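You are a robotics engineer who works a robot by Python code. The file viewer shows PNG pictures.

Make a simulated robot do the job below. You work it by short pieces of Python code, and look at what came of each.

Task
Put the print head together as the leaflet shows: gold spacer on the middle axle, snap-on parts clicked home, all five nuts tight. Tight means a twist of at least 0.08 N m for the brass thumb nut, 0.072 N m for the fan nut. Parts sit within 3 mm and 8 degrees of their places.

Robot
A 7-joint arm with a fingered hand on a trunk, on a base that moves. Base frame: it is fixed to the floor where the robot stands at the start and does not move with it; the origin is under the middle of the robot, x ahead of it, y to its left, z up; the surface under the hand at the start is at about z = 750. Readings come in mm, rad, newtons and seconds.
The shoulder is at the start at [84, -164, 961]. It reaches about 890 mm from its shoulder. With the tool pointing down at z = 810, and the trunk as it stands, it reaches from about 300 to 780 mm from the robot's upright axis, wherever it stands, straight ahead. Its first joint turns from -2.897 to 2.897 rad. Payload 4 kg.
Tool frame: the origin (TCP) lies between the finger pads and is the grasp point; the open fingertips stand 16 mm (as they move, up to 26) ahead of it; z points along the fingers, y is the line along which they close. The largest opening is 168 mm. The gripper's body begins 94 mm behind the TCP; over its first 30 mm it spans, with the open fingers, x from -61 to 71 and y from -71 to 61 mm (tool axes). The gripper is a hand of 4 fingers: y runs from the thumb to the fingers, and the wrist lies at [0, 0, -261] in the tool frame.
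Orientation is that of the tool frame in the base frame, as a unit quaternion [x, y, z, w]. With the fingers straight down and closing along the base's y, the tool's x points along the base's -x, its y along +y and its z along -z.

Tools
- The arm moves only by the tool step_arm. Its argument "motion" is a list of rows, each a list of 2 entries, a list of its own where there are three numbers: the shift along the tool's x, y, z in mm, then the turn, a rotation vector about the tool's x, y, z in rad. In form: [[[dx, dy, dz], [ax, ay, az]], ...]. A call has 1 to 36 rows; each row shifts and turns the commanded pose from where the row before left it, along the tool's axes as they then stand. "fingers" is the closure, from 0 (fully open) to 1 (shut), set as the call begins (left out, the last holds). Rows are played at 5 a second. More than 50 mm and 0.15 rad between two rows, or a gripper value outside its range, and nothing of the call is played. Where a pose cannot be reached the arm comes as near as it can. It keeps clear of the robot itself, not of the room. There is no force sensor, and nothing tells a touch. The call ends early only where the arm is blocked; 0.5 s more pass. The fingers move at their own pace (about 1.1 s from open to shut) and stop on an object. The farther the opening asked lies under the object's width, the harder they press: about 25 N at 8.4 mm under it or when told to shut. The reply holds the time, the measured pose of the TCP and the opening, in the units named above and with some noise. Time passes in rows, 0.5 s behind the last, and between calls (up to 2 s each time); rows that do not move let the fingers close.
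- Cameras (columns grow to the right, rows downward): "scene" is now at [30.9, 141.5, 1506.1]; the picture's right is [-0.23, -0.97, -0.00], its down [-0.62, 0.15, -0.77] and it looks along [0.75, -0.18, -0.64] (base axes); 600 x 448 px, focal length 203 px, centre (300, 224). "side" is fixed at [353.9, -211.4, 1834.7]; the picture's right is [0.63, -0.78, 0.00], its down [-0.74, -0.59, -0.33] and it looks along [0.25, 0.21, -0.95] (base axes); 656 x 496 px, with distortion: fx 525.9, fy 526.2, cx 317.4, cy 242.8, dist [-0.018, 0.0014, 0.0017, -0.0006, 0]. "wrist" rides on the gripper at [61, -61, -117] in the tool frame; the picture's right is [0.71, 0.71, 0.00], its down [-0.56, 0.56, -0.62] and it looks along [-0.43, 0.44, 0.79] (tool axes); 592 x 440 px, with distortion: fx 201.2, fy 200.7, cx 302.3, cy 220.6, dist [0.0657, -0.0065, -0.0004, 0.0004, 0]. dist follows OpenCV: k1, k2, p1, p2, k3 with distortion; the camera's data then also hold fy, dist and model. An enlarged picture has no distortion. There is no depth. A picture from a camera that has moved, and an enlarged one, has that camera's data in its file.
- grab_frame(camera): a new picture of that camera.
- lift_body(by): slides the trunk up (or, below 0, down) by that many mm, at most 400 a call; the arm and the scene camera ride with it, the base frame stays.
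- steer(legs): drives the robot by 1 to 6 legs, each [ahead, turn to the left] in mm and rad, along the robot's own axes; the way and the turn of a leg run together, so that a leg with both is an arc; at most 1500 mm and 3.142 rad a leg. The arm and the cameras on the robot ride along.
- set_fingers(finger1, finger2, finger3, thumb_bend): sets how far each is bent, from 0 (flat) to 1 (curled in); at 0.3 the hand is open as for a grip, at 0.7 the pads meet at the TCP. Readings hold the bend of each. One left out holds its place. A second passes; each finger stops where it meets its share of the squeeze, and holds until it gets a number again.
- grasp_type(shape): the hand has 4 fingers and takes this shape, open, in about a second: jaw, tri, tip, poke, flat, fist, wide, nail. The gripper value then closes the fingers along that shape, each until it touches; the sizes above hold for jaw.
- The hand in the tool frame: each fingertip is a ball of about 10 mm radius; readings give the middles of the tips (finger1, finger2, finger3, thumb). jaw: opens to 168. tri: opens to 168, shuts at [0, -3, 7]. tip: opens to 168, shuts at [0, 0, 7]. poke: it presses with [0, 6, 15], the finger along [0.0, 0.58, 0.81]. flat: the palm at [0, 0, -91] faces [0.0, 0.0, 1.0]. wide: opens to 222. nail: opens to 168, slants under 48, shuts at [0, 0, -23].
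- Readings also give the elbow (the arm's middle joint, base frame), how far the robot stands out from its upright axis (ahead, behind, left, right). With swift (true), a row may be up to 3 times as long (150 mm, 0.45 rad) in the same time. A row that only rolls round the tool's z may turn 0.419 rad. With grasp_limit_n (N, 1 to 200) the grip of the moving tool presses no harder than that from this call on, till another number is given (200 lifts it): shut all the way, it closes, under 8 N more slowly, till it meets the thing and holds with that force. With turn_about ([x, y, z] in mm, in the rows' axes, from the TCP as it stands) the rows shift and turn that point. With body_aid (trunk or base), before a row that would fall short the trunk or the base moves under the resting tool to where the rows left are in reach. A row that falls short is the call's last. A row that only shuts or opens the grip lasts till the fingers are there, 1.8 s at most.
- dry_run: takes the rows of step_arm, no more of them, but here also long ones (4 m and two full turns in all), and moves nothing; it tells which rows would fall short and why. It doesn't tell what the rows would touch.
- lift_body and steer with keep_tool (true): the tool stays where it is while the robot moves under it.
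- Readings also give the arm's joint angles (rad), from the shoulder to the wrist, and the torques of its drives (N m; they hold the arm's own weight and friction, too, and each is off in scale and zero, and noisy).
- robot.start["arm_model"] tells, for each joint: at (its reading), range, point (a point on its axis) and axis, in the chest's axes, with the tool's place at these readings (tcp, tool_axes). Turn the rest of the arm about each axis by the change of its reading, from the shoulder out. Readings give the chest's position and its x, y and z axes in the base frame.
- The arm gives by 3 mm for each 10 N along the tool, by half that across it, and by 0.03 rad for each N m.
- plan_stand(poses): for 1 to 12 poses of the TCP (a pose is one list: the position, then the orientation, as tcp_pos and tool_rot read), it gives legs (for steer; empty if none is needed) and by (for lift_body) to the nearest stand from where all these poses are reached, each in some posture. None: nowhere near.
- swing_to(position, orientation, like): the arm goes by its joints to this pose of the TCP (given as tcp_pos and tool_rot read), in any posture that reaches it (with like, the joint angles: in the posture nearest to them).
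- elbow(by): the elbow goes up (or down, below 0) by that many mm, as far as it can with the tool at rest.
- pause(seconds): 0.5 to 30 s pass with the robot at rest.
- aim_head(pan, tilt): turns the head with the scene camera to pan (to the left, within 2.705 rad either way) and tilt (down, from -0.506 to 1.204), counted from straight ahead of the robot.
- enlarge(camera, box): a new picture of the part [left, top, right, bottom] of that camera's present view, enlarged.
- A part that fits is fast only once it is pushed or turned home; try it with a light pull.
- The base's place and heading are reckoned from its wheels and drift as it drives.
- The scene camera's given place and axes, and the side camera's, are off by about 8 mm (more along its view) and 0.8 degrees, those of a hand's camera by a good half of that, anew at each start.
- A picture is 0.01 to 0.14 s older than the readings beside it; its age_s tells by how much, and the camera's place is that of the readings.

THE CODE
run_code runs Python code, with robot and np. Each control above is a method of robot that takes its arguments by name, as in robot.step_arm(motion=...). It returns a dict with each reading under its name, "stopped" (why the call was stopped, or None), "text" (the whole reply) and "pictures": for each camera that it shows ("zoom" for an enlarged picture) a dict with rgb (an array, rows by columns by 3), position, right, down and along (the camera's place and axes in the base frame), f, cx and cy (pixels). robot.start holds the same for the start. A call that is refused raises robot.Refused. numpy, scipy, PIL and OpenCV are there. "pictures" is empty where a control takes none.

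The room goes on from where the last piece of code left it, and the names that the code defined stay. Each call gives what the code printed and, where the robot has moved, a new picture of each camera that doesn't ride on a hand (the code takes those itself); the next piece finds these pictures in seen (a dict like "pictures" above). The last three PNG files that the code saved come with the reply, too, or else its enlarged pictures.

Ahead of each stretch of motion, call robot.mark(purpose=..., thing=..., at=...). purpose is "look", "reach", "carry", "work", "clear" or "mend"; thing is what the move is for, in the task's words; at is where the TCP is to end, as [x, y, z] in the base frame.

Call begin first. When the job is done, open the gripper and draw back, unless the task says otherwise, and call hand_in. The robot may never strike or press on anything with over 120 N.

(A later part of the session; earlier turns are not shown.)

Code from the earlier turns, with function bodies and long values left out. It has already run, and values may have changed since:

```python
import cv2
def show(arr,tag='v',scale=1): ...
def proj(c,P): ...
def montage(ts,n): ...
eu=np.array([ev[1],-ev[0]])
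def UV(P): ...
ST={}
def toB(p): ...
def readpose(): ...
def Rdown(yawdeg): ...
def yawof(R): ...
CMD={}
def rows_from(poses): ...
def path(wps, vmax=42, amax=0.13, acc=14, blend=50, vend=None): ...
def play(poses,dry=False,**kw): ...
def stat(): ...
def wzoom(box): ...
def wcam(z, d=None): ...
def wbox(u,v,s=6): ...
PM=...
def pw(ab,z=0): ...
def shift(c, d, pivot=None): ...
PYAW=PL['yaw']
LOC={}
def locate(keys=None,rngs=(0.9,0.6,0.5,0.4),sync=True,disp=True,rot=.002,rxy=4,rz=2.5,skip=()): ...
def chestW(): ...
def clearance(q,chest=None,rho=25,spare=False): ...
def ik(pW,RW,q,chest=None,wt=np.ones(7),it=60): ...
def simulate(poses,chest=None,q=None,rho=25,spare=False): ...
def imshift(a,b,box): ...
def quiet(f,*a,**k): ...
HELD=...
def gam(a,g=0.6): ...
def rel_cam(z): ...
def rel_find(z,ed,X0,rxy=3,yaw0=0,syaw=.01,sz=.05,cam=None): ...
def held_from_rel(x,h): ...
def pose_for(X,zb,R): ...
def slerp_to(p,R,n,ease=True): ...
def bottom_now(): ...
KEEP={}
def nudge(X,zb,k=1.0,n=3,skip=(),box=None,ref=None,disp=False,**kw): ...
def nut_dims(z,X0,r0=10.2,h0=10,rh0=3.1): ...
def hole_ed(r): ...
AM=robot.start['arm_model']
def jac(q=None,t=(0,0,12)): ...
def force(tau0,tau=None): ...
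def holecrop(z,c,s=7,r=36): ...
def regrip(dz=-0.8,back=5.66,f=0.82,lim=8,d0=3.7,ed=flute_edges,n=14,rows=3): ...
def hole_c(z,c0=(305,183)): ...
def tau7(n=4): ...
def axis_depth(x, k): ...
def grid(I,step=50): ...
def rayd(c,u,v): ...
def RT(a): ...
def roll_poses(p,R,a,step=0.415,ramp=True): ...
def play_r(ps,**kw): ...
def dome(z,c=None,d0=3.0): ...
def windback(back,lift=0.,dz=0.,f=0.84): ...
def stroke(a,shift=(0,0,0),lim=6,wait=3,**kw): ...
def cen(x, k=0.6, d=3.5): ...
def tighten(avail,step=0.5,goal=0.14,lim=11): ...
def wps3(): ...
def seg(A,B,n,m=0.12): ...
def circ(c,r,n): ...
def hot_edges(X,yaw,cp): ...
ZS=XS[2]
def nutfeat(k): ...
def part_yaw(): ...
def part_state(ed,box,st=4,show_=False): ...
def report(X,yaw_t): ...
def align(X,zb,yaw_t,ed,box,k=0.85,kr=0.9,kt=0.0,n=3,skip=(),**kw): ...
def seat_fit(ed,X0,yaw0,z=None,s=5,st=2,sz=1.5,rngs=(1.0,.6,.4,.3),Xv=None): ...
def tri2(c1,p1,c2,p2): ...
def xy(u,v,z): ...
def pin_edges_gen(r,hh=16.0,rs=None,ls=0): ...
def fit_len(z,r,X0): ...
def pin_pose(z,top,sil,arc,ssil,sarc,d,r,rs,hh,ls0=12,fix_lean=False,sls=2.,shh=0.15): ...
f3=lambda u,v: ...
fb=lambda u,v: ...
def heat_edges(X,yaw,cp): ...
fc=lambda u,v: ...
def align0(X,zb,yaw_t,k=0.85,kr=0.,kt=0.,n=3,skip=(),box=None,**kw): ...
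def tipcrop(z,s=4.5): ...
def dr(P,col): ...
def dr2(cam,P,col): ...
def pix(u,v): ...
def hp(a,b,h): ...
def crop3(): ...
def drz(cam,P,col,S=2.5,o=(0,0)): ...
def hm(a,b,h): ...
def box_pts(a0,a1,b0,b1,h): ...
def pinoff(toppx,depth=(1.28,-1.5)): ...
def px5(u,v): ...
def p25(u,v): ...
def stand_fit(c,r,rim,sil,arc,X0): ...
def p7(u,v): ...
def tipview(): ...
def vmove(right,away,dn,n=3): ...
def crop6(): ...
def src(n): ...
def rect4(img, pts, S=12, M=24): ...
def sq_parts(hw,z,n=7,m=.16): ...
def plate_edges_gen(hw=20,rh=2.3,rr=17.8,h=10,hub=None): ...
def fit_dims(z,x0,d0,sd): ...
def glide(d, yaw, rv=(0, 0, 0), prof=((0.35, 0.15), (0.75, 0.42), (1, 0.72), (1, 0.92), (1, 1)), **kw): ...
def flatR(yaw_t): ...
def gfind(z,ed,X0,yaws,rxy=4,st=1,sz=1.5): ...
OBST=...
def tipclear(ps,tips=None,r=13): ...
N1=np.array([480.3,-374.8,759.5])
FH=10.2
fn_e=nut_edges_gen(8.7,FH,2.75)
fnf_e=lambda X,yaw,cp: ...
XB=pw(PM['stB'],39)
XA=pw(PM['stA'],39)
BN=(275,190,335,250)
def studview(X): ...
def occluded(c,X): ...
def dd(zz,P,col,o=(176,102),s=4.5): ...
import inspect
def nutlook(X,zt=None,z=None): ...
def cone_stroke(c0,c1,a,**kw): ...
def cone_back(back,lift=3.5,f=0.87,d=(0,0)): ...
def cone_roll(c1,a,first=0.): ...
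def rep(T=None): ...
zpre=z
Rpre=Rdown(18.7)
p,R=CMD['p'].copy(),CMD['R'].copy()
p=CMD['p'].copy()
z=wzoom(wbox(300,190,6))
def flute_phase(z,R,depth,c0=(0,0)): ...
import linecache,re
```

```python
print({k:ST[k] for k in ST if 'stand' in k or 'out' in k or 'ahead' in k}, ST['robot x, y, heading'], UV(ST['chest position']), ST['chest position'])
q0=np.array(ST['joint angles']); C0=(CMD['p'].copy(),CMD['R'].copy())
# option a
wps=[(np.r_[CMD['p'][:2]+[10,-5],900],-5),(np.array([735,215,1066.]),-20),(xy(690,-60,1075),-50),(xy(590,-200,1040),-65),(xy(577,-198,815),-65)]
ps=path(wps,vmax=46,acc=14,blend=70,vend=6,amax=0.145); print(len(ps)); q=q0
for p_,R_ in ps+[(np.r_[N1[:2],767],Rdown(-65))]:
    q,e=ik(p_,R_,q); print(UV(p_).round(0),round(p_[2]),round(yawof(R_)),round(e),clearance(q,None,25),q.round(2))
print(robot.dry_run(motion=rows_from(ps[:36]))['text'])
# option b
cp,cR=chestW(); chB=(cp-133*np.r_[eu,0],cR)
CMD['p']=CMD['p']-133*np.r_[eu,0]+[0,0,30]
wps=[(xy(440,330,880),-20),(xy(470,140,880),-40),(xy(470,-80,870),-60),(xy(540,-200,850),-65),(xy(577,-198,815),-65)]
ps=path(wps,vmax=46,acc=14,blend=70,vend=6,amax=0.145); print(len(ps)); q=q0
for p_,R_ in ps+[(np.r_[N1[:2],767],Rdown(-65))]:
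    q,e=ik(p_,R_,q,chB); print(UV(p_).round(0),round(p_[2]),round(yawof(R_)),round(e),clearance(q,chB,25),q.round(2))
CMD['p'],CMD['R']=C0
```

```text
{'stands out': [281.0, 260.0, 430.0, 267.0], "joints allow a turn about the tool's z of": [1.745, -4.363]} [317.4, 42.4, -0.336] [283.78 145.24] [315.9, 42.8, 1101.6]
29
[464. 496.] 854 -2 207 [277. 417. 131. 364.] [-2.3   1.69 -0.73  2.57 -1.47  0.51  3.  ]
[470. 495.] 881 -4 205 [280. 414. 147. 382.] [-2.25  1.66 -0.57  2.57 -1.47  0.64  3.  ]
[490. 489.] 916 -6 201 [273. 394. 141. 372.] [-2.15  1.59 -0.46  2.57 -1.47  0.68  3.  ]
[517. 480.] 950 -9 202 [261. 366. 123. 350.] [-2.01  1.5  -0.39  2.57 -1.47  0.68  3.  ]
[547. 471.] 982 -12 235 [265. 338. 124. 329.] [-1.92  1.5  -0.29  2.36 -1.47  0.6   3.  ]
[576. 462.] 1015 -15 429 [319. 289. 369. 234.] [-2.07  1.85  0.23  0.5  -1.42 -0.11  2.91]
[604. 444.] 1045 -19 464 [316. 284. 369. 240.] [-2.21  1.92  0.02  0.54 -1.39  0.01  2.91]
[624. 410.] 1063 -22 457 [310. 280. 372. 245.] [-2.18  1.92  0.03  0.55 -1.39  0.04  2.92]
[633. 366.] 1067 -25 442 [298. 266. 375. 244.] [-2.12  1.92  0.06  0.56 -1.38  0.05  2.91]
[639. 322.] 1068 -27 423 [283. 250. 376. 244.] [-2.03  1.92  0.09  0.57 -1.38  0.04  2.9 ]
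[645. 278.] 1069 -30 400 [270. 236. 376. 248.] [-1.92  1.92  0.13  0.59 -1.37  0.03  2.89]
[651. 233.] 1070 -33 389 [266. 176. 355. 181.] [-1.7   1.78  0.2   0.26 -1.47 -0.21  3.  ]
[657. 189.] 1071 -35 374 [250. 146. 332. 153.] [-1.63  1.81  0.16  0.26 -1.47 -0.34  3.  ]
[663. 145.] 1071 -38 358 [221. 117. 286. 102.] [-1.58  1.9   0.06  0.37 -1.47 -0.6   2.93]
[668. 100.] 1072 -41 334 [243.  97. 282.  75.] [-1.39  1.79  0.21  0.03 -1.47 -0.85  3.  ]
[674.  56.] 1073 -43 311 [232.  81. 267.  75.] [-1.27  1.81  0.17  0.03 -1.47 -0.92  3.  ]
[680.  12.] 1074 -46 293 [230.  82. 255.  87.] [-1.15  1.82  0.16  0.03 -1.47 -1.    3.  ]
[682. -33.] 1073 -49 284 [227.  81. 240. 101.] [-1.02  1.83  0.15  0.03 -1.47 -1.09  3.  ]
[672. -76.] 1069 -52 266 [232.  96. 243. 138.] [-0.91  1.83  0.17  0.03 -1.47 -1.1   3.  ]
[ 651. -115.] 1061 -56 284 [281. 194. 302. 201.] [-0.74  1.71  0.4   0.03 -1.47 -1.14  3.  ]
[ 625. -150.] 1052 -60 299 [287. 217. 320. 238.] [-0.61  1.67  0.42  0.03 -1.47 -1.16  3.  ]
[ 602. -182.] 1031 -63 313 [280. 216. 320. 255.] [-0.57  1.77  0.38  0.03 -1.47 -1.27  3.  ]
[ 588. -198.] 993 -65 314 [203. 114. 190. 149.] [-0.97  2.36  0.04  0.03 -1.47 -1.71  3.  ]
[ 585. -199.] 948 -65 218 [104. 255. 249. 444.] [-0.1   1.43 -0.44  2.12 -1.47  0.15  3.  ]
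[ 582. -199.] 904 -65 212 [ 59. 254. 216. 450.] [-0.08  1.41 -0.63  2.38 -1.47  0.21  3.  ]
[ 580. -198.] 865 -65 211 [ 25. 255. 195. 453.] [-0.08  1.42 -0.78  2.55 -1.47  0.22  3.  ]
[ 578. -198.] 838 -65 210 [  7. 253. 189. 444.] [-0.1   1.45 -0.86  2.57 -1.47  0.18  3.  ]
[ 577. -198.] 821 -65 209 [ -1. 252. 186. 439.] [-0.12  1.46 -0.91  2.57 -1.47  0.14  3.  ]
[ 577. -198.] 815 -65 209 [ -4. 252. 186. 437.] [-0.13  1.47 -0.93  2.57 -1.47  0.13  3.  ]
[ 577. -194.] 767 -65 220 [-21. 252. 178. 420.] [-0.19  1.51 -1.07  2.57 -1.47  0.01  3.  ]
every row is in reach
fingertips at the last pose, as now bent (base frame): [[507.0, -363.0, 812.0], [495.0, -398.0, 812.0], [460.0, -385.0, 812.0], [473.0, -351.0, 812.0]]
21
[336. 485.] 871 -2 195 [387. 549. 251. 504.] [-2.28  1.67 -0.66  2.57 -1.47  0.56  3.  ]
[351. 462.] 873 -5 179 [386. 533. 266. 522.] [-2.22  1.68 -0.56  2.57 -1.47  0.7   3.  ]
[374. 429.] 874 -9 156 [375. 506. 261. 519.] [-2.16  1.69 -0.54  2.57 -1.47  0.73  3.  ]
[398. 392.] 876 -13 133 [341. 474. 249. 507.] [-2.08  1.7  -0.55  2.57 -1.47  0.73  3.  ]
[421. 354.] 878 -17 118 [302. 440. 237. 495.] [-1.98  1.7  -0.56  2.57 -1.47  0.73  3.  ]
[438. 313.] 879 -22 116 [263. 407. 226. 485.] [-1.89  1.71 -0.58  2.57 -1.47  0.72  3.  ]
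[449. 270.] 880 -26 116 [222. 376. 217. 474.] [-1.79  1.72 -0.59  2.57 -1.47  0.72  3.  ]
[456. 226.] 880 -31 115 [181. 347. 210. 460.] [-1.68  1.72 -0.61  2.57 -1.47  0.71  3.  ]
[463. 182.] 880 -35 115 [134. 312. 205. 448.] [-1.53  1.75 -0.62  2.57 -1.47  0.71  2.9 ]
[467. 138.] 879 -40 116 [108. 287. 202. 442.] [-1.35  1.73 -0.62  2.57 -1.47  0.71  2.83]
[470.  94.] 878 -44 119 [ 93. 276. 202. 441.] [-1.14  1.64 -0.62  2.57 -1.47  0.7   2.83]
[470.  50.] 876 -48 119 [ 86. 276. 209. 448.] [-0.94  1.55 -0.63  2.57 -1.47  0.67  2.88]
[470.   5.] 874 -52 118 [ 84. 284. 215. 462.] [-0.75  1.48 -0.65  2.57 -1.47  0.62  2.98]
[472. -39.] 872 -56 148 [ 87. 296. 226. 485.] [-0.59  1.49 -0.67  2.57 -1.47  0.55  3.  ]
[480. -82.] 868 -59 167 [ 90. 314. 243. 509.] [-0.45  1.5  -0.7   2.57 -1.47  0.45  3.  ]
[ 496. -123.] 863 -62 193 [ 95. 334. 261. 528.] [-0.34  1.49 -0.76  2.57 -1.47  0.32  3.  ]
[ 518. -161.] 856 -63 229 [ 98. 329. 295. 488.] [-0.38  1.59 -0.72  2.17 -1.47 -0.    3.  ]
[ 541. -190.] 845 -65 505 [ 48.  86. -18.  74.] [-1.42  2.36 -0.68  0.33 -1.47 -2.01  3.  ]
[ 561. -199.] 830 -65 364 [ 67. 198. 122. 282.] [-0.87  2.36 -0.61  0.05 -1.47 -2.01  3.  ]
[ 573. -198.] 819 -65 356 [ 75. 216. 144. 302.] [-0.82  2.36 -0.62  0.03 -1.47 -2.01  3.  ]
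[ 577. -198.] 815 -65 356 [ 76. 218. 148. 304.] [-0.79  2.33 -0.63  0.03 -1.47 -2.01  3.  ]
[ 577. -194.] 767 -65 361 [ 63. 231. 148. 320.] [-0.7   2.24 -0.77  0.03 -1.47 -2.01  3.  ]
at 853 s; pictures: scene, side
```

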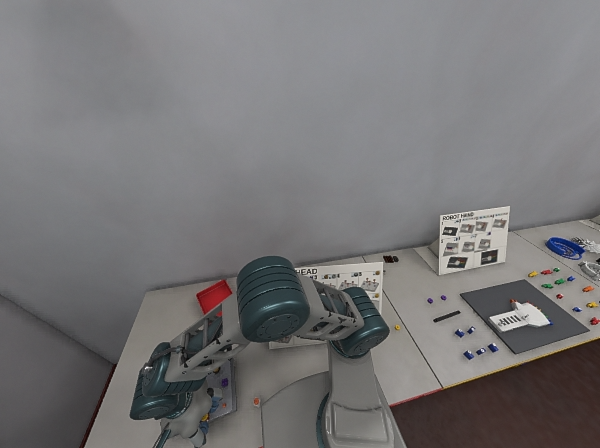

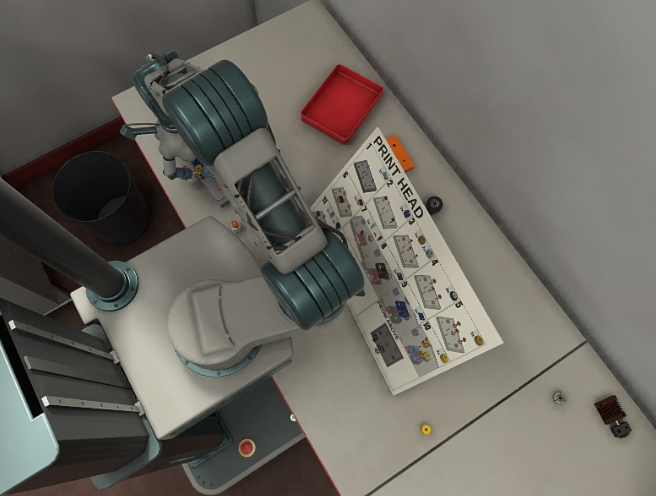

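```python
q0=np.array(AM['at'])
qn=np.array(ST['joint angles']); Csave=(CMD['p'].copy(),CMD['R'].copy()); print(Csave)
wps=[(np.r_[CMD['p'][:2]+[10,-5],900],-5),(np.array([735,215,1066.]),-20),(xy(690,-60,1075),-50),(xy(590,-200,1040),-65),(xy(577,-198,815),-65)]
ps=path(wps,vmax=46,acc=14,blend=70,vend=6,amax=0.145); print(len(ps)); q=qn
for p_,R_ in ps+[(np.r_[N1[:2],767],Rdown(-65))]:
    q,e=ik(p_,R_,q); print(UV(p_).round(0),round(p_[2]),round(yawof(R_)),round(e),clearance(q,None,25),q.round(2))
cp_,cR_=chestW(); chB=(cp_-133*np.r_[eu,0],cR_)
CMD['p']=CMD['p']-133*np.r_[eu,0]+[0,0,30]
wps=[(xy(440,330,880),-20),(xy(470,140,880),-40),(xy(470,-80,870),-60),(xy(540,-200,850),-65),(xy(577,-198,815),-65)]
ps=path(wps,vmax=46,acc=14,blend=70,vend=6,amax=0.145); print(len(ps)); q=qn
for p_,R_ in ps+[(np.r_[N1[:2],767],Rdown(-65))]:
    q,e=ik(p_,R_,q,chB); print(UV(p_).round(0),round(p_[2]),round(yawof(R_)),round(e),clearance(q,chB,25),q.round(2))
CMD['p'],CMD['R']=Csave
```

```text
(array([599.96, 314.65, 840.62]), array([[ 0.01,  1.  ,  0.  ],
       [ 1.  , -0.01,  0.  ],
       [ 0.  ,  0.  , -1.  ]]))
29
[464. 496.] 854 -2 0 [285. 405. 201. 430.] [ 0.3  -1.96  0.61  1.77 -0.    0.77  1.36]
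[470. 495.] 881 -4 0 [291. 401. 209. 423.] [ 0.3  -1.95  0.54  1.76 -0.    0.84  1.38]
[490. 489.] 916 -6 0 [287. 393. 208. 403.] [ 0.33 -1.93  0.46  1.75 -0.    0.93  1.38]
[517. 480.] 950 -9 0 [277. 368. 201. 375.] [ 0.36 -1.88  0.39  1.73  0.    1.02  1.36]
[547. 471.] 982 -12 0 [271. 339. 191. 345.] [ 0.38 -1.82  0.33  1.69  0.    1.12  1.33]
[576. 462.] 1015 -15 0 [272. 310. 182. 315.] [ 0.39 -1.76  0.29  1.64  0.    1.21  1.3 ]
[604. 444.] 1045 -19 0 [274. 283. 168. 287.] [ 0.41 -1.7   0.24  1.6   0.    1.3   1.28]
[624. 410.] 1063 -22 0 [268. 264. 141. 267.] [ 0.48 -1.68  0.17  1.62  0.    1.35  1.25]
[633. 366.] 1067 -25 0 [257. 257. 109. 259.] [ 0.58 -1.7   0.09  1.71  0.    1.34  1.23]
[639. 322.] 1068 -27 0 [252. 253.  87. 253.] [ 0.68 -1.72  0.02  1.79  0.    1.33  1.19]
[645. 278.] 1069 -30 0 [250. 250.  77. 247.] [ 0.77 -1.72 -0.05  1.87  0.    1.33  1.13]
[651. 233.] 1070 -33 0 [249. 247.  69. 242.] [ 0.86 -1.69 -0.11  1.93  0.    1.33  1.07]
[657. 189.] 1071 -35 0 [249. 246.  61. 237.] [ 0.95 -1.65 -0.16  1.97  0.    1.33  0.98]
[663. 145.] 1071 -38 0 [249. 246.  53. 232.] [ 1.04 -1.59 -0.19  1.99  0.    1.33  0.88]
[668. 100.] 1072 -41 0 [249. 247.  47. 227.] [ 1.12 -1.52 -0.19  2.    0.    1.34  0.77]
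[674.  56.] 1073 -43 0 [249. 248.  41. 222.] [ 1.19 -1.44 -0.18  1.99  0.    1.34  0.66]
[680.  12.] 1074 -46 0 [249. 250.  38. 217.] [ 1.25 -1.35 -0.15  1.95  0.    1.34  0.56]
[682. -33.] 1073 -49 0 [249. 252.  36. 217.] [ 1.32 -1.26 -0.11  1.91  0.    1.34  0.46]
[672. -76.] 1069 -52 0 [245. 260.  33. 229.] [ 1.39 -1.2  -0.09  1.9   0.    1.32  0.39]
[ 651. -115.] 1061 -56 0 [241. 278.  36. 252.] [ 1.46 -1.15 -0.08  1.92  0.    1.3   0.33]
[ 625. -150.] 1052 -60 0 [238. 301.  55. 280.] [ 1.54 -1.11 -0.07  1.95  0.    1.27  0.27]
[ 602. -182.] 1031 -63 0 [230. 323.  63. 305.] [ 1.61 -1.07 -0.04  1.98  0.    1.19  0.22]
[ 588. -198.] 993 -65 0 [205. 335.  59. 320.] [ 1.65 -1.05  0.02  2.06  0.    1.06  0.2 ]
[ 585. -199.] 948 -65 0 [172. 339.  45. 323.] [ 1.67 -1.06  0.1   2.14  0.    0.9   0.19]
[ 582. -199.] 904 -65 0 [143. 341.  31. 326.] [ 1.67 -1.06  0.2   2.2   0.    0.74  0.19]
[ 580. -198.] 865 -65 0 [123. 344.  24. 328.] [ 1.67 -1.06  0.3   2.23  0.    0.61  0.19]
[ 578. -198.] 838 -65 0 [112. 345.  23. 330.] [ 1.67 -1.06  0.38  2.24  0.    0.51  0.18]
[ 577. -198.] 821 -65 0 [106. 346.  23. 331.] [ 1.67 -1.05  0.44  2.24  0.    0.46  0.18]
[ 577. -198.] 815 -65 0 [104. 346.  23. 331.] [ 1.67 -1.05  0.46  2.24  0.    0.44  0.18]
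[ 577. -194.] 767 -65 0 [ 83. 346.  29. 331.] [ 1.66 -1.05  0.62  2.23  0.    0.29  0.19]
21
[336. 485.] 871 -2 0 [376. 535. 299. 558.] [ 0.33 -1.98  0.55  1.8  -0.    0.8   1.36]
[351. 462.] 873 -5 0 [354. 531. 281. 542.] [ 0.39 -2.    0.5   1.87 -0.    0.77  1.35]
[374. 429.] 874 -9 0 [322. 512. 246. 518.] [ 0.48 -2.01  0.44  1.96 -0.    0.74  1.34]
[398. 392.] 876 -13 0 [289. 487. 208. 493.] [ 0.58 -2.01  0.38  2.05  0.    0.71  1.32]
[421. 354.] 878 -17 0 [263. 466. 176. 470.] [ 0.68 -2.    0.32  2.14  0.    0.68  1.29]
[438. 313.] 879 -22 0 [245. 450. 154. 453.] [ 0.77 -1.98  0.26  2.22  0.    0.66  1.26]
[449. 270.] 880 -26 0 [232. 441. 140. 442.] [ 0.87 -1.97  0.2   2.31  0.    0.63  1.22]
[456. 226.] 880 -31 0 [224. 437. 130. 436.] [ 0.96 -1.94  0.14  2.39  0.    0.61  1.18]
[463. 182.] 880 -35 0 [217. 435. 121. 430.] [ 1.06 -1.89  0.09  2.46  0.    0.59  1.11]
[467. 138.] 879 -40 0 [213. 437. 113. 427.] [ 1.15 -1.81  0.06  2.51  0.    0.58  1.03]
[470.  94.] 878 -44 0 [212. 442. 107. 427.] [ 1.24 -1.73  0.04  2.54  0.    0.57  0.93]
[470.  50.] 876 -48 0 [213. 450. 102. 428.] [ 1.32 -1.63  0.04  2.55  0.    0.55  0.81]
[470.   5.] 874 -52 0 [216. 459.  98. 431.] [ 1.4  -1.52  0.06  2.54  0.    0.55  0.69]
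[472. -39.] 872 -56 0 [216. 462.  93. 431.] [ 1.47 -1.4   0.1   2.49  0.    0.55  0.58]
[480. -82.] 868 -59 0 [204. 451.  82. 425.] [ 1.52 -1.29  0.18  2.41  0.    0.56  0.48]
[ 496. -123.] 863 -62 0 [183. 432.  73. 411.] [ 1.53 -1.18  0.27  2.29  0.    0.58  0.39]
[ 518. -161.] 856 -63 0 [162. 409.  47. 390.] [ 1.52 -1.08  0.38  2.14  0.    0.61  0.33]
[ 541. -190.] 845 -65 0 [144. 385.  33. 368.] [ 1.49 -1.    0.49  2.01  0.    0.64  0.3 ]
[ 561. -199.] 830 -65 0 [124. 365.  26. 347.] [ 1.46 -0.96  0.58  1.93  0.    0.64  0.3 ]
[ 573. -198.] 819 -65 0 [110. 353.  23. 335.] [ 1.43 -0.95  0.63  1.89  0.    0.62  0.31]
[ 577. -198.] 815 -65 0 [105. 349.  23. 331.] [ 1.42 -0.94  0.64  1.88  0.    0.62  0.32]
[ 577. -194.] 767 -65 0 [ 83. 348.  29. 331.] [ 1.41 -0.93  0.78  1.86  0.    0.5   0.32]
at 853 s; pictures: none, as the robot has not moved
```

```python
YN=25.6
wps=[(np.r_[CMD['p'][:2]+[10,-5],900],3),(np.array([720,215,1075.]),15),(xy(670,-60,1092),YN),(xy(580,-225,1060),YN),(xy(572,-215,900),YN),(xy(577,-197,815),YN)]
ps=path(wps,vmax=48,acc=14,blend=70,vend=6,amax=0.145); print(len(ps)); q=np.array(ST['joint angles']); cl=[]
for p_,R_ in ps+[(np.r_[N1[:2],767],Rdown(YN))]:
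    q,e=ik(p_,R_,q); cl.append(clearance(q,None,25))
cl=np.array(cl); print(cl.min(0),cl[:,2],q)
t=robot.dry_run(motion=rows_from(ps[:36]))['text']; print(t)
assert t.startswith('every') and cl.min()>20 and len(ps)<=36
robot.mark(purpose='reach',thing='second fan nut',at=list(toB(np.r_[N1[:2],767])))
play(ps,fingers=0.83,grasp_limit_n=25); stat(); print(ST['fingertips'],clearance(np.array(ST['joint angles']),None,25))
w=robot.grab_frame(camera='wrist')['pictures']['wrist']; z=wzoom(wbox(300,175,6))
rz=750.1+10-readpose()[0][2]; print(rz)
xn,im=nut_dims(z,np.r_[(N1-readpose()[0])[:2],rz],r0=8.7,h0=10,rh0=2.75)
show(montage([gam(w['rgb']),gam(z['rgb']),gam(im)],3))
```

```text
29
[ 83. 262.  21. 245.] [200. 206. 205. 196. 185. 175. 158. 137. 122. 111. 102.  93.  85.  77.  71.  65.  61.  58.  58.  67.  85.  89.  80.  63.  46.  33.  26.  22.  21.  28.] [ 1.66 -1.05  0.63  2.23  0.    0.29 -1.39]
every row is in reach
fingertips at the last pose, as now bent (base frame): [[472.0, -350.0, 813.0], [507.0, -362.0, 813.0], [495.0, -397.0, 813.0], [460.0, -385.0, 813.0]]
t 859.0 read-cmd [ 8.25 -0.14  4.49] [-0.27  0.33  0.21] cmd [ 478.89 -377.37  815.  ] 25.6 w 28.2 tips [0.0, 23.2, 5.8] [0.6, -24.1, 7.4] 
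 q [1.669, -1.075, 0.447, 2.234, 0.007, 0.461, -1.379] tau [-0.25, -0.43, -10.52, -3.11, 0.07, -0.05, 0.06] chest z 1101.0
[[22.8, 0.1, 7.0], [0.0, 23.2, 5.8], [-22.5, 0.4, 7.2], [0.6, -24.1, 7.4]] [ 97. 339.  18. 324.]
-59.387750723021895
x y r h rh [-3.24  2.81  8.67 10.22  2.36] rms 0.81
at 859 s; pictures: scene, side, v_590.png
```

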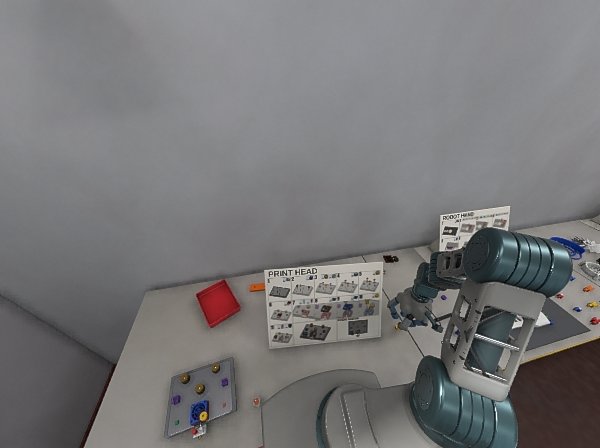

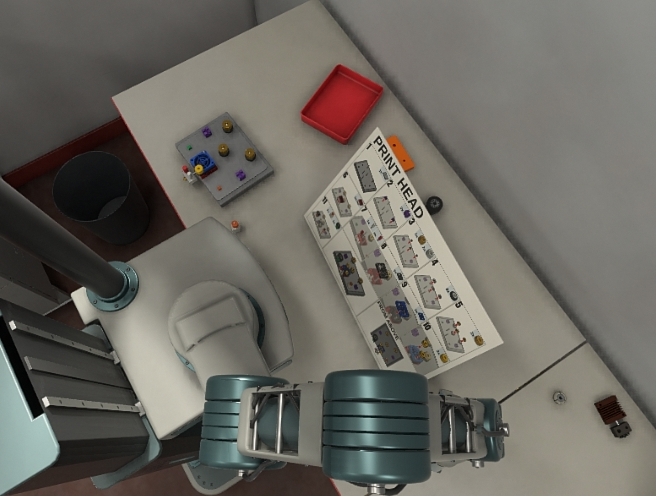

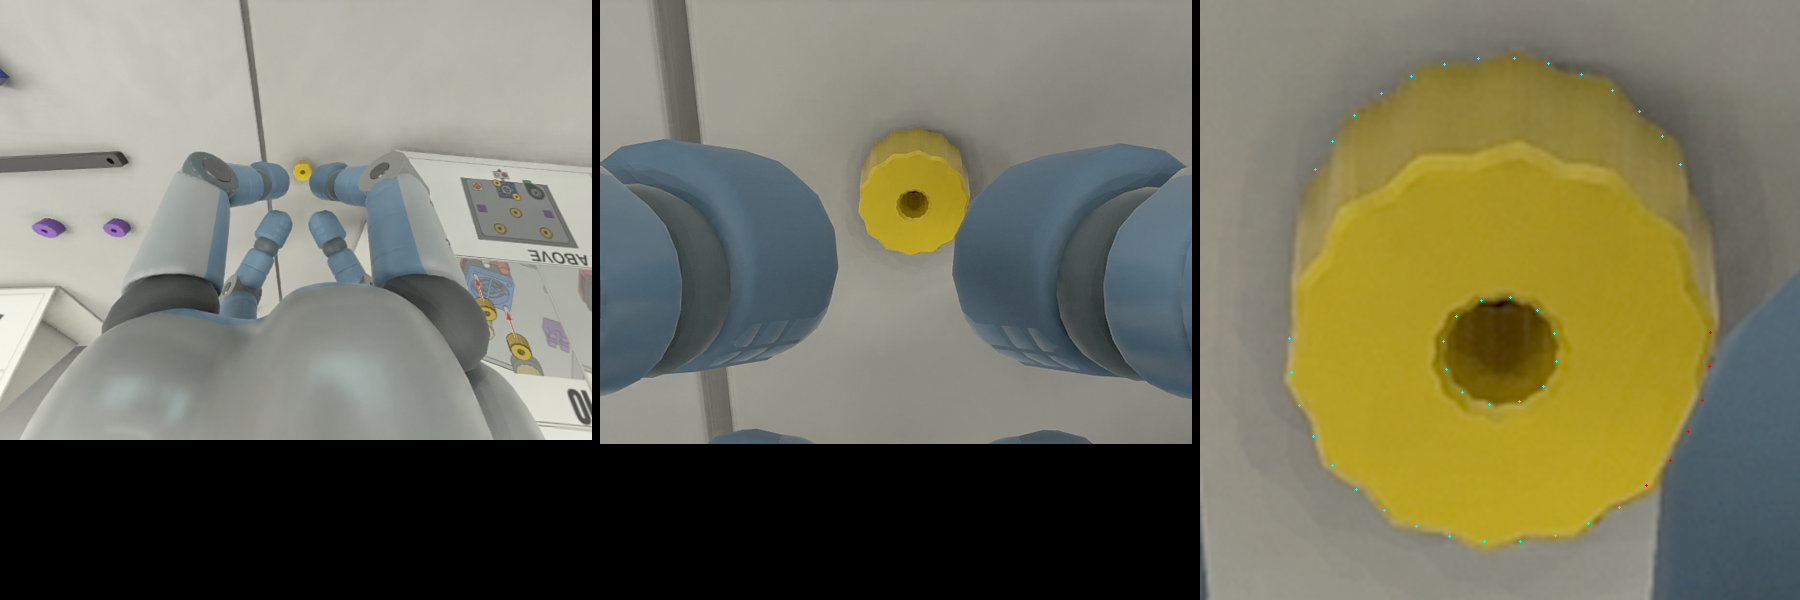

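```python
CMD['p']=readpose()[0].copy()
p=CMD['p'].copy(); R=CMD['R']; d=np.r_[xn[0]*0.9,xn[1]*.9,779-p[2]]
play([(p+[d[0]*a,d[1]*a,d[2]*b],R) for a,b in ((.35,.2),(.75,.5),(1,.8),(1,1))]); stat(); print(clearance(np.array(ST['joint angles']),None,25))
z=wzoom(wbox(300,205,6)); rz=750.1+FH-readpose()[0][2]; print(rz)
xn,im=nut_dims(z,np.array([0,0,rz]),r0=8.7,h0=FH,rh0=2.5); TF0=np.array(ST['joint torques']); show(montage([gam(z['rgb']),gam(im)],2))
```

```text
t 860.1 read-cmd [-1.28  0.01 -0.11] [-0.27  0.33  0.21] cmd [ 484.23 -374.98  779.  ] 25.6 w 28.2 tips [0.0, 23.2, 5.8] [0.6, -24.1, 7.4] 
 q [1.663, -1.061, 0.581, 2.229, 0.007, 0.33, -1.388] tau [-0.65, -0.26, -11.06, -2.56, 0.16, -0.03, 0.07] chest z 1101.0
[ 84. 342.  26. 328.]
-18.589351504116166
x y r h rh [ 0.84  1.01  8.77 10.08  2.33] rms 0.79
at 860 s; pictures: scene, side, v_591.png
```

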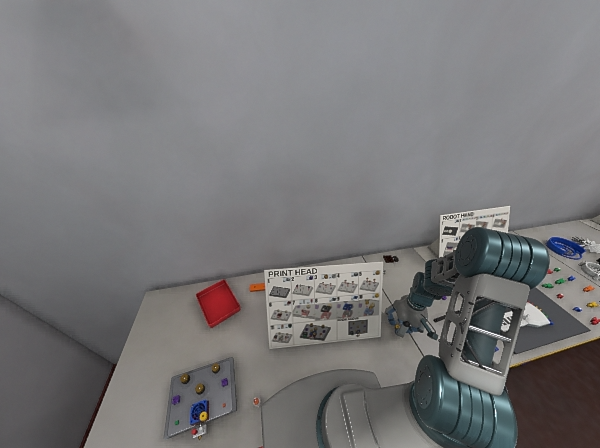

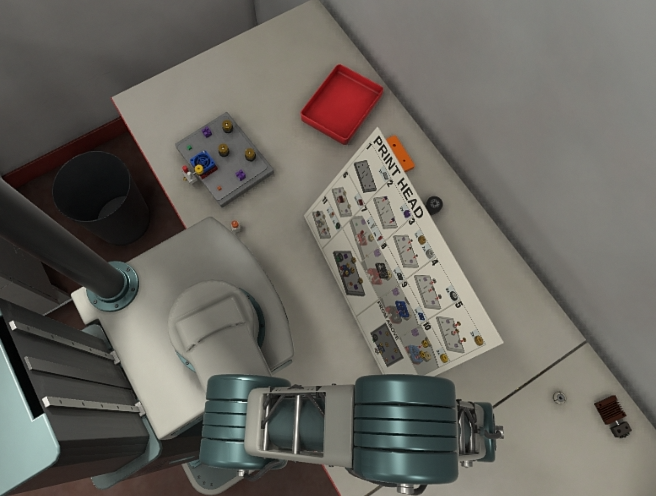

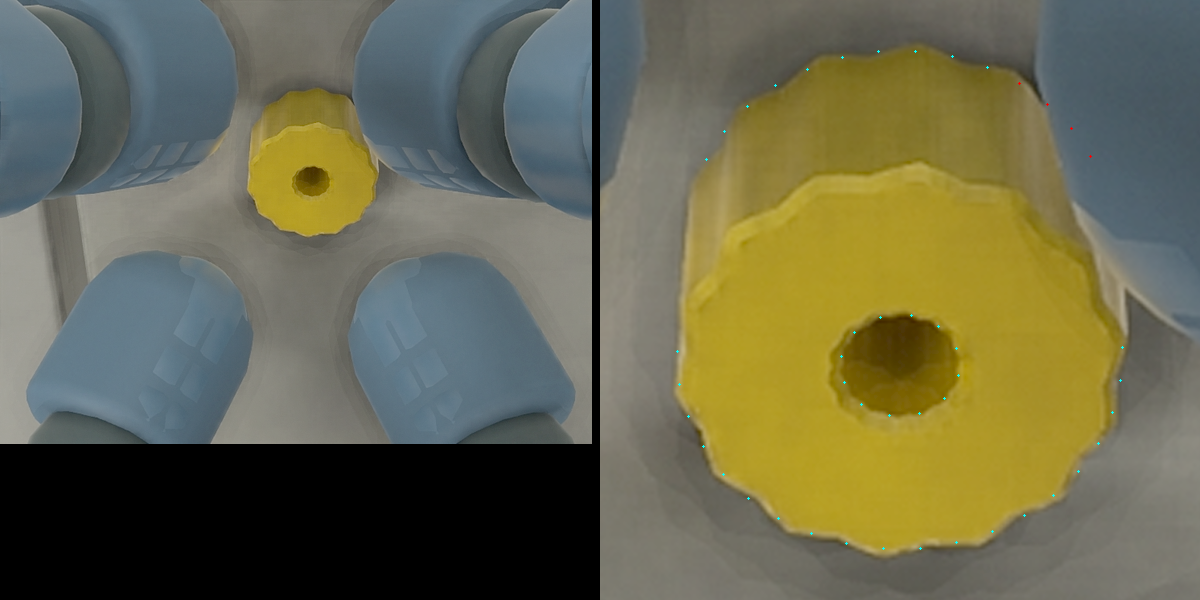

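```python
p=CMD['p'].copy(); R=CMD['R']; d=np.r_[0.9,1.0,-11.6]
play([(p+[d[0]*a,d[1]*a,d[2]*b],R) for a,b in ((.5,.35),(1,.72),(1,.92),(1,1))]); stat(); print(force(TF0).round(2),readpose()[0])
z=wzoom(wbox(300,205,6)); rz=750.1+10-readpose()[0][2]; print(rz)
x,im=rel_find(z,fn_e,[0,0,rz],rxy=4,sz=0.1); show(montage([gam(z['rgb']),gam(im)],2))
```

```text
t 861.2 read-cmd [-2.18 -0.48 -0.11] [-0.27  0.33  0.21] cmd [ 485.13 -373.98  767.4 ] 25.6 w 28.2 tips [0.0, 23.2, 5.8] [0.6, -24.1, 7.4] 
 q [1.66, -1.059, 0.621, 2.227, 0.007, 0.291, -1.386] tau [-0.77, -0.1, -10.68, -2.5, 0.06, -0.06, 0.04] chest z 1101.0
[-0.25 -0.    1.36 -0.03] [ 482.95 -374.46  767.29]
-7.189832761682737
rel [ 1.16 -0.84 -7.18  0.  ] along tool [-1.26  0.69  7.18] n 44 rms 1.26
at 861 s; pictures: scene, side, v_592.png
```

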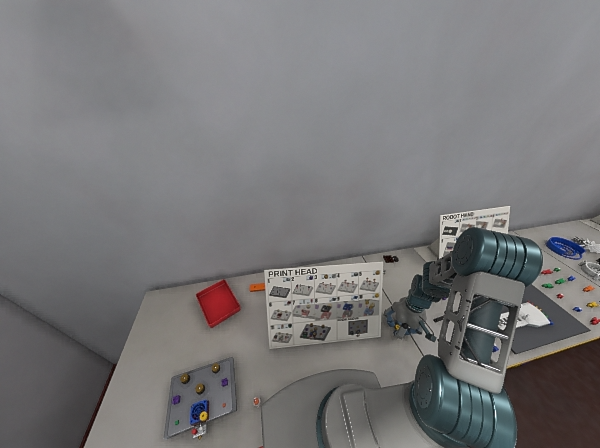

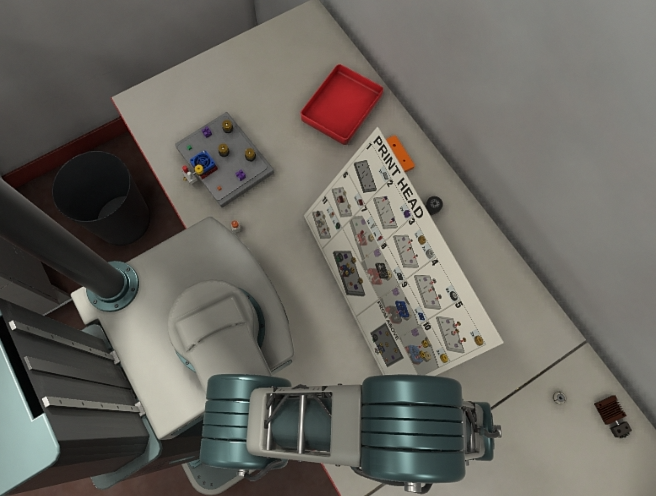

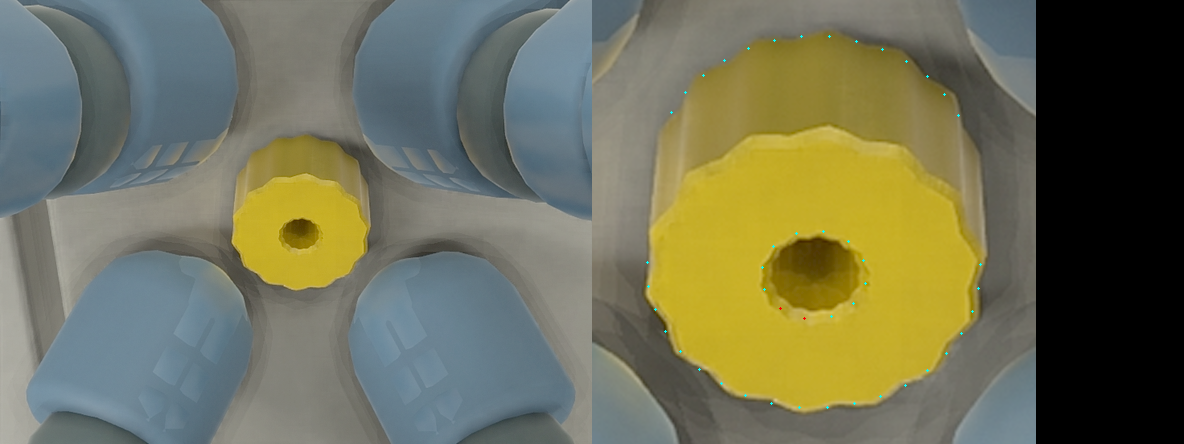

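```python
p=CMD['p']+[0.8,-0.5,-1.0]
play(slerp_to(p,CMD['R'],2)+[(p,CMD['R'])]*6,fingers=1.0,grasp_limit_n=7); stat(); print(force(TF0).round(2),ST['fingertips'],ST['bend'])
za=wzoom(wbox(300,205,6))
robot.mark(purpose='carry',thing='second fan nut',at=list(toB(pw(PM['stA'],50))))
play([(p+[0,0,d],CMD['R']) for d in (1,2.5,4.5,7.5)]); stat(); print(ST['fingertips'],ST['bend'])
zb=wzoom(wbox(300,205,6)); print(imshift(za,zb,(275,190,335,250)))
x,im=rel_find(zb,hole_ed(2.8),[0,0,-7.0],rxy=2.5,sz=0.02); show(montage([gam(za['rgb']),gam(zb['rgb']),gam(im)],3))
```

```text
t 863.8 read-cmd [-3.28 -0.68 -0.51] [-0.27  0.33  0.21] cmd [ 485.93 -374.48  766.4 ] 25.6 w 13.7 tips [0.4, 17.2, 6.3] [0.4, -13.9, 6.5] 
 q [1.66, -1.059, 0.623, 2.227, 0.007, 0.29, -1.386] tau [-0.14, 0.02, -10.68, -2.31, 0.11, 0.0, 0.03] chest z 1101.0
[ 0.18 -0.14  1.07 -0.04] [[16.3, 0.0, 5.3], [0.4, 17.2, 6.3], [-15.5, -0.2, 6.0], [0.4, -13.9, 6.5]] [0.67, 0.67, 0.67, 0.67]
t 865.1 read-cmd [-3.38 -0.49 -1.41] [-0.27  0.33  0.21] cmd [ 485.93 -374.48  773.9 ] 25.6 w 13.7 tips [0.4, 17.2, 6.3] [0.4, -13.9, 6.5] 
 q [1.656, -1.058, 0.599, 2.231, 0.007, 0.311, -1.386] tau [-0.07, 0.42, -10.55, -2.82, 0.07, 0.05, -0.01] chest z 1101.0
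[[16.3, 0.0, 5.3], [0.4, 17.2, 6.3], [-15.5, -0.2, 6.0], [0.4, -13.9, 6.5]] [0.67, 0.67, 0.67, 0.67]
(array([-0.03, -0.04], dtype=float32), 0.9910134673118591)
rel [ 0.44 -0.02 -7.    0.  ] along tool [-0.21  0.39  7.  ] n 27 rms 0.67
at 865 s; pictures: scene, side, v_593.png
```

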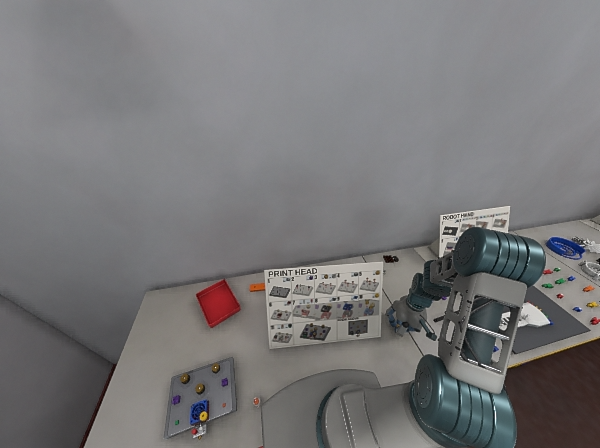

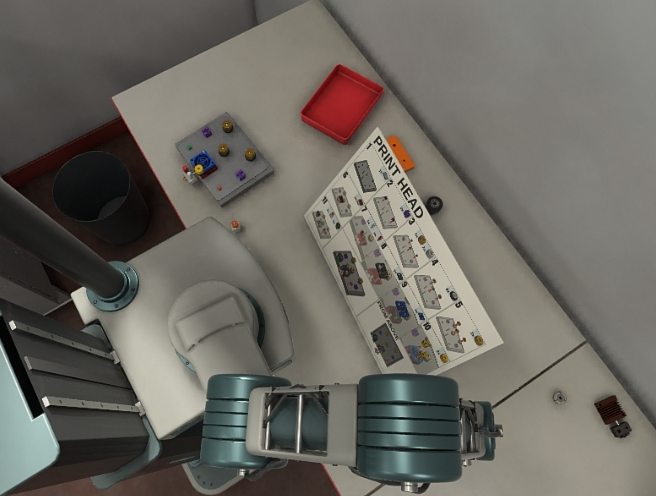

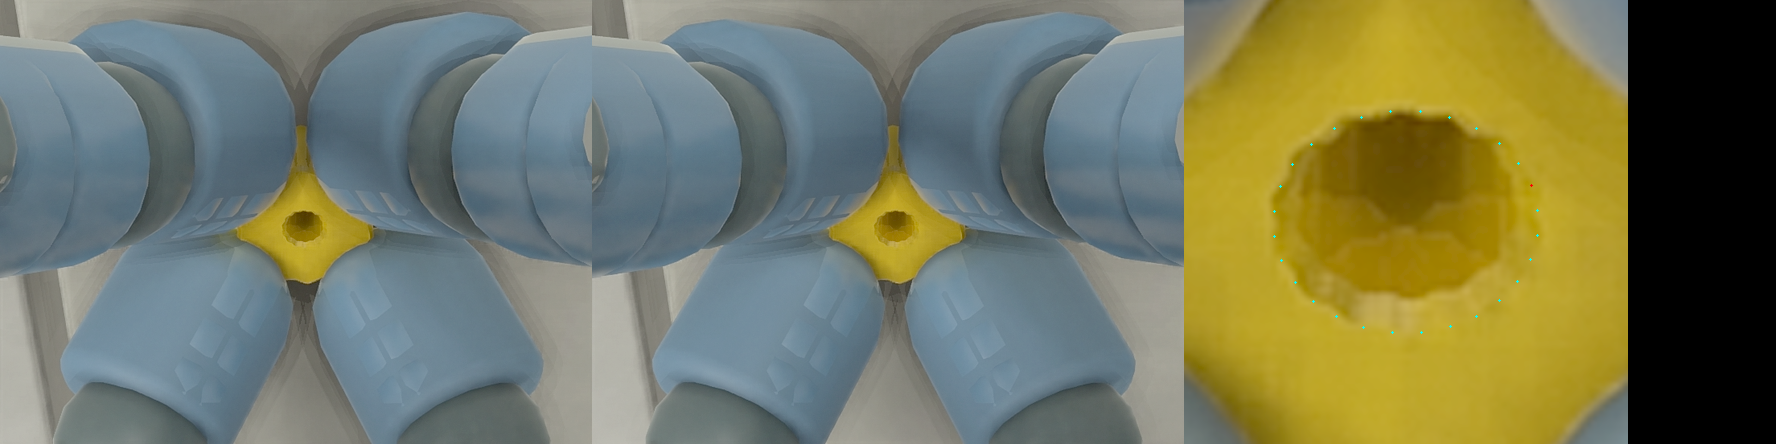

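```python
x,im=rel_find(zb,hole_ed(2.8),[0,0,-6.6],rxy=2.5,sz=0.02); held_from_rel(np.r_[x,0,0],10.0)
CMD['p']=readpose()[0].copy(); YS=PYAW+180
R=Rdown(YS); tp=pose_for(XA,ZS+10,R)+[2.5,0,0.5]
wps=[(xy(575,-200,815),YN),(xy(570,-222,900),YN),(xy(580,-228,1065),YN),(xy(668,-60,1095),55),(np.array([720,225,1078.]),125),(np.r_[tp[:2]+[6,-6],900],YS),(tp,YS)]
ps=path(wps,vmax=42,acc=8,blend=70,vend=4,amax=0.145); print(len(ps)); q=simulate(ps,rho=17)
pe=pose_for(XA,ZS-6,R)
test=ps[::2]+[ps[-1],(pe,R),(pe,R@RT(2.2)),(pe,R@RT(4.3)),(pe,R@RT(2.2)),(pe,R),(pe,R@RT(-1.2))]
t=robot.dry_run(motion=rows_from(test))['text']; print(t)
assert t.startswith('every')
play(ps); stat(); TF0=np.array(ST['joint torques'])
zc=wzoom(wbox(300,205,6)); print(imshift(zb,zc,BN))
x,im=rel_find(zc,hole_ed(2.8),[0,0,-6.6],rxy=2,sz=0.02); held_from_rel(np.r_[x,0,0],10.0)
SK=('axM','axL','axR','stA','stB','heat')
LOC['bias']=np.array([-2.5,-0.5,1.0]); locate(sync=False,disp=True,rxy=6,skip=SK)
print('off',bottom_now()-XA)
w=robot.grab_frame(camera='wrist')['pictures']['wrist']; show(montage([gam(w['rgb']),gam(zc['rgb'])],2))
```

```text
rel [ 0.19  0.07 -6.6   0.  ] along tool [-0.02  0.2   6.6 ] n 27 rms 0.68
35
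sim: end q [ 0.2  -1.8   0.7   1.66 -0.    0.78 -1.63] err 0.0 min clearance (arm-leaf, arm-wall, hand-leaf, hand-wall) [ 87. 264.  27. 237.] at end [281. 389. 202. 381.]
every row is in reach
fingertips at the last pose, as now bent (base frame): [[652.0, 335.0, 816.0], [629.0, 330.0, 816.0], [626.0, 353.0, 816.0], [647.0, 356.0, 816.0]]
t 872.5 read-cmd [-0.63  0.93 -3.21] [-0.18  0.1   0.19] cmd [643.24 338.86 839.91] 165.9 w 12.9 tips [0.0, 16.7, 6.0] [0.1, -14.7, 6.2] 
 q [0.227, -1.831, 0.721, 1.628, 0.002, 0.796, -1.63] tau [0.07, -0.4, -14.26, -4.54, 0.08, -0.04, 0.03] chest z 1101.7
(array([-1.2 ,  3.13], dtype=float32), 0.7466286420822144)
rel [-0.05 -0.42 -6.6   0.  ] along tool [ 0.42 -0.05  6.6 ] n 23 rms 1.21
sight [638.27 340.57 836.67] yaw 165.93 tilt [ 0.09 -0.18] | -cmd [-4.97  1.71 -3.23] 0.01 | -read [-4.34  0.78 -0.03] 
   fix [-5.56  1.21  0.44 -0.01 -0.03 -0.15] sd [0.23 0.26 0.1 ] {'pegO': 26, 'clipR': 45, 'clipL': 12, 'nutM': 29, 'nutL': 30, 'nutR': 23} rms 1.06
off [-2.31  1.17  7.27]
at 873 s; pictures: scene, side, loc_594.png, v_595.png
```

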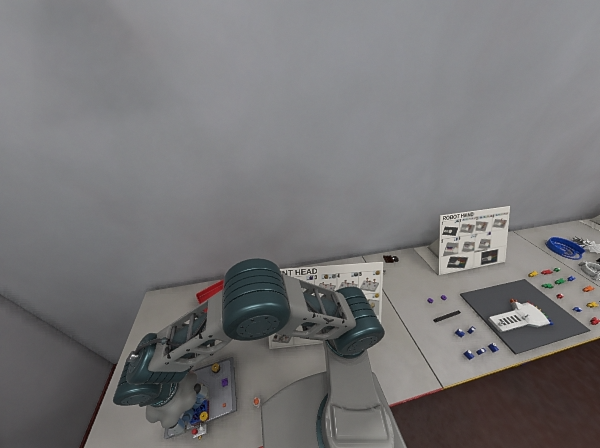

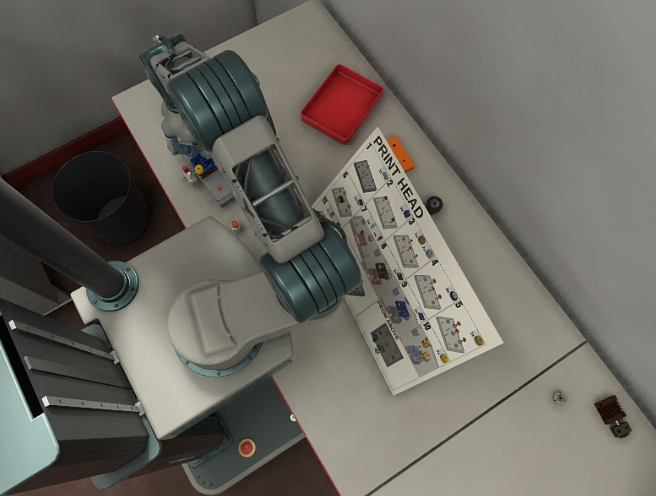

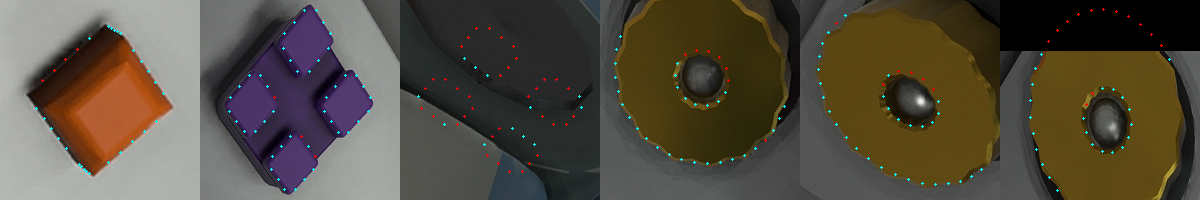

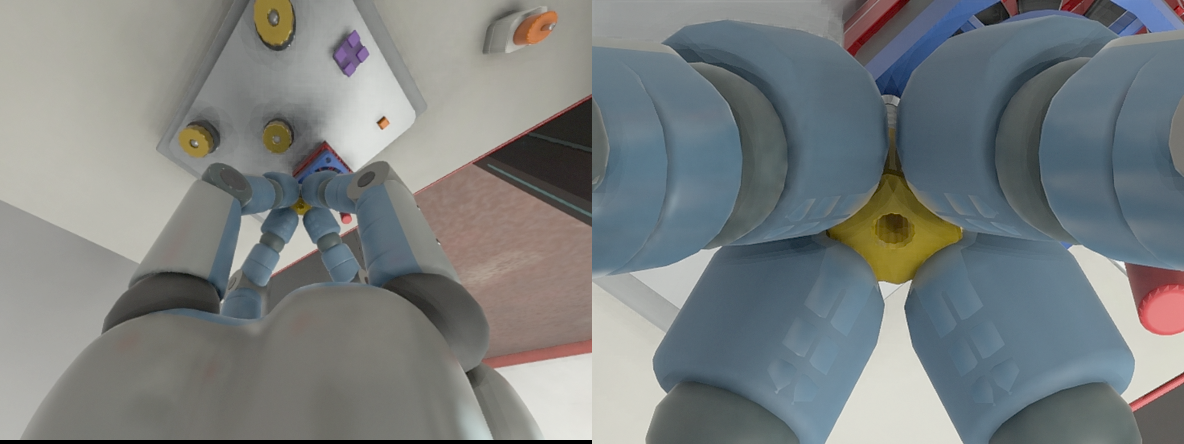

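```python
SK=('axM','axL','axR','stA','stB','heat','clipL')
HELD['top']=np.array([0.0,0.1,6.6]); LOC['bias']=np.array([-5.5,1.2,0.4])
locate(sync=False,disp=False,rxy=2,rz=1.5,skip=SK); print('off',bottom_now()-XA)
KEEP['probe2']=shift(wcam(wzoom([470,0,570,75])),LOC['x'])
BW=BN
z=nudge(XA,ZS+1.2,k=0.95,skip=SK,ref=zc,n=4); e=bottom_now()-XA; print(force(TF0).round(2))
show(np.hstack([cv2.resize(studview(XA),None,fx=.7,fy=.7),cv2.resize(gam(KEEP['probe2']['rgb']),(1008,756))]),'s')
```

```text
sight [638.26 340.54 836.67] yaw 165.92 tilt [ 0.11 -0.17] | -cmd [-4.98  1.69 -3.24] -0.01 | -read [-4.35  0.76 -0.03] 
   fix [-5.64  1.14  0.43  0.   -0.05 -0.16] sd [0.24 0.28 0.1 ] {'pegO': 25, 'clipR': 46, 'nutM': 29, 'nutL': 31, 'nutR': 24} rms 1.03
off [-2.35  1.59  7.26]
off [0.04 0.67 1.98] wanted z 1.2 rms 1.09 tau [-0.24, -0.16, -14.23, -4.77, 0.09, 0.02, 0.03]
 shift in hand (array([-1.36, -0.76], dtype=float32), 0.9613254070281982)
[-0.05  0.01 -0.39 -0.  ]
at 874 s; pictures: scene, side, loc_596.png, loc_597.png, s_598.png
```

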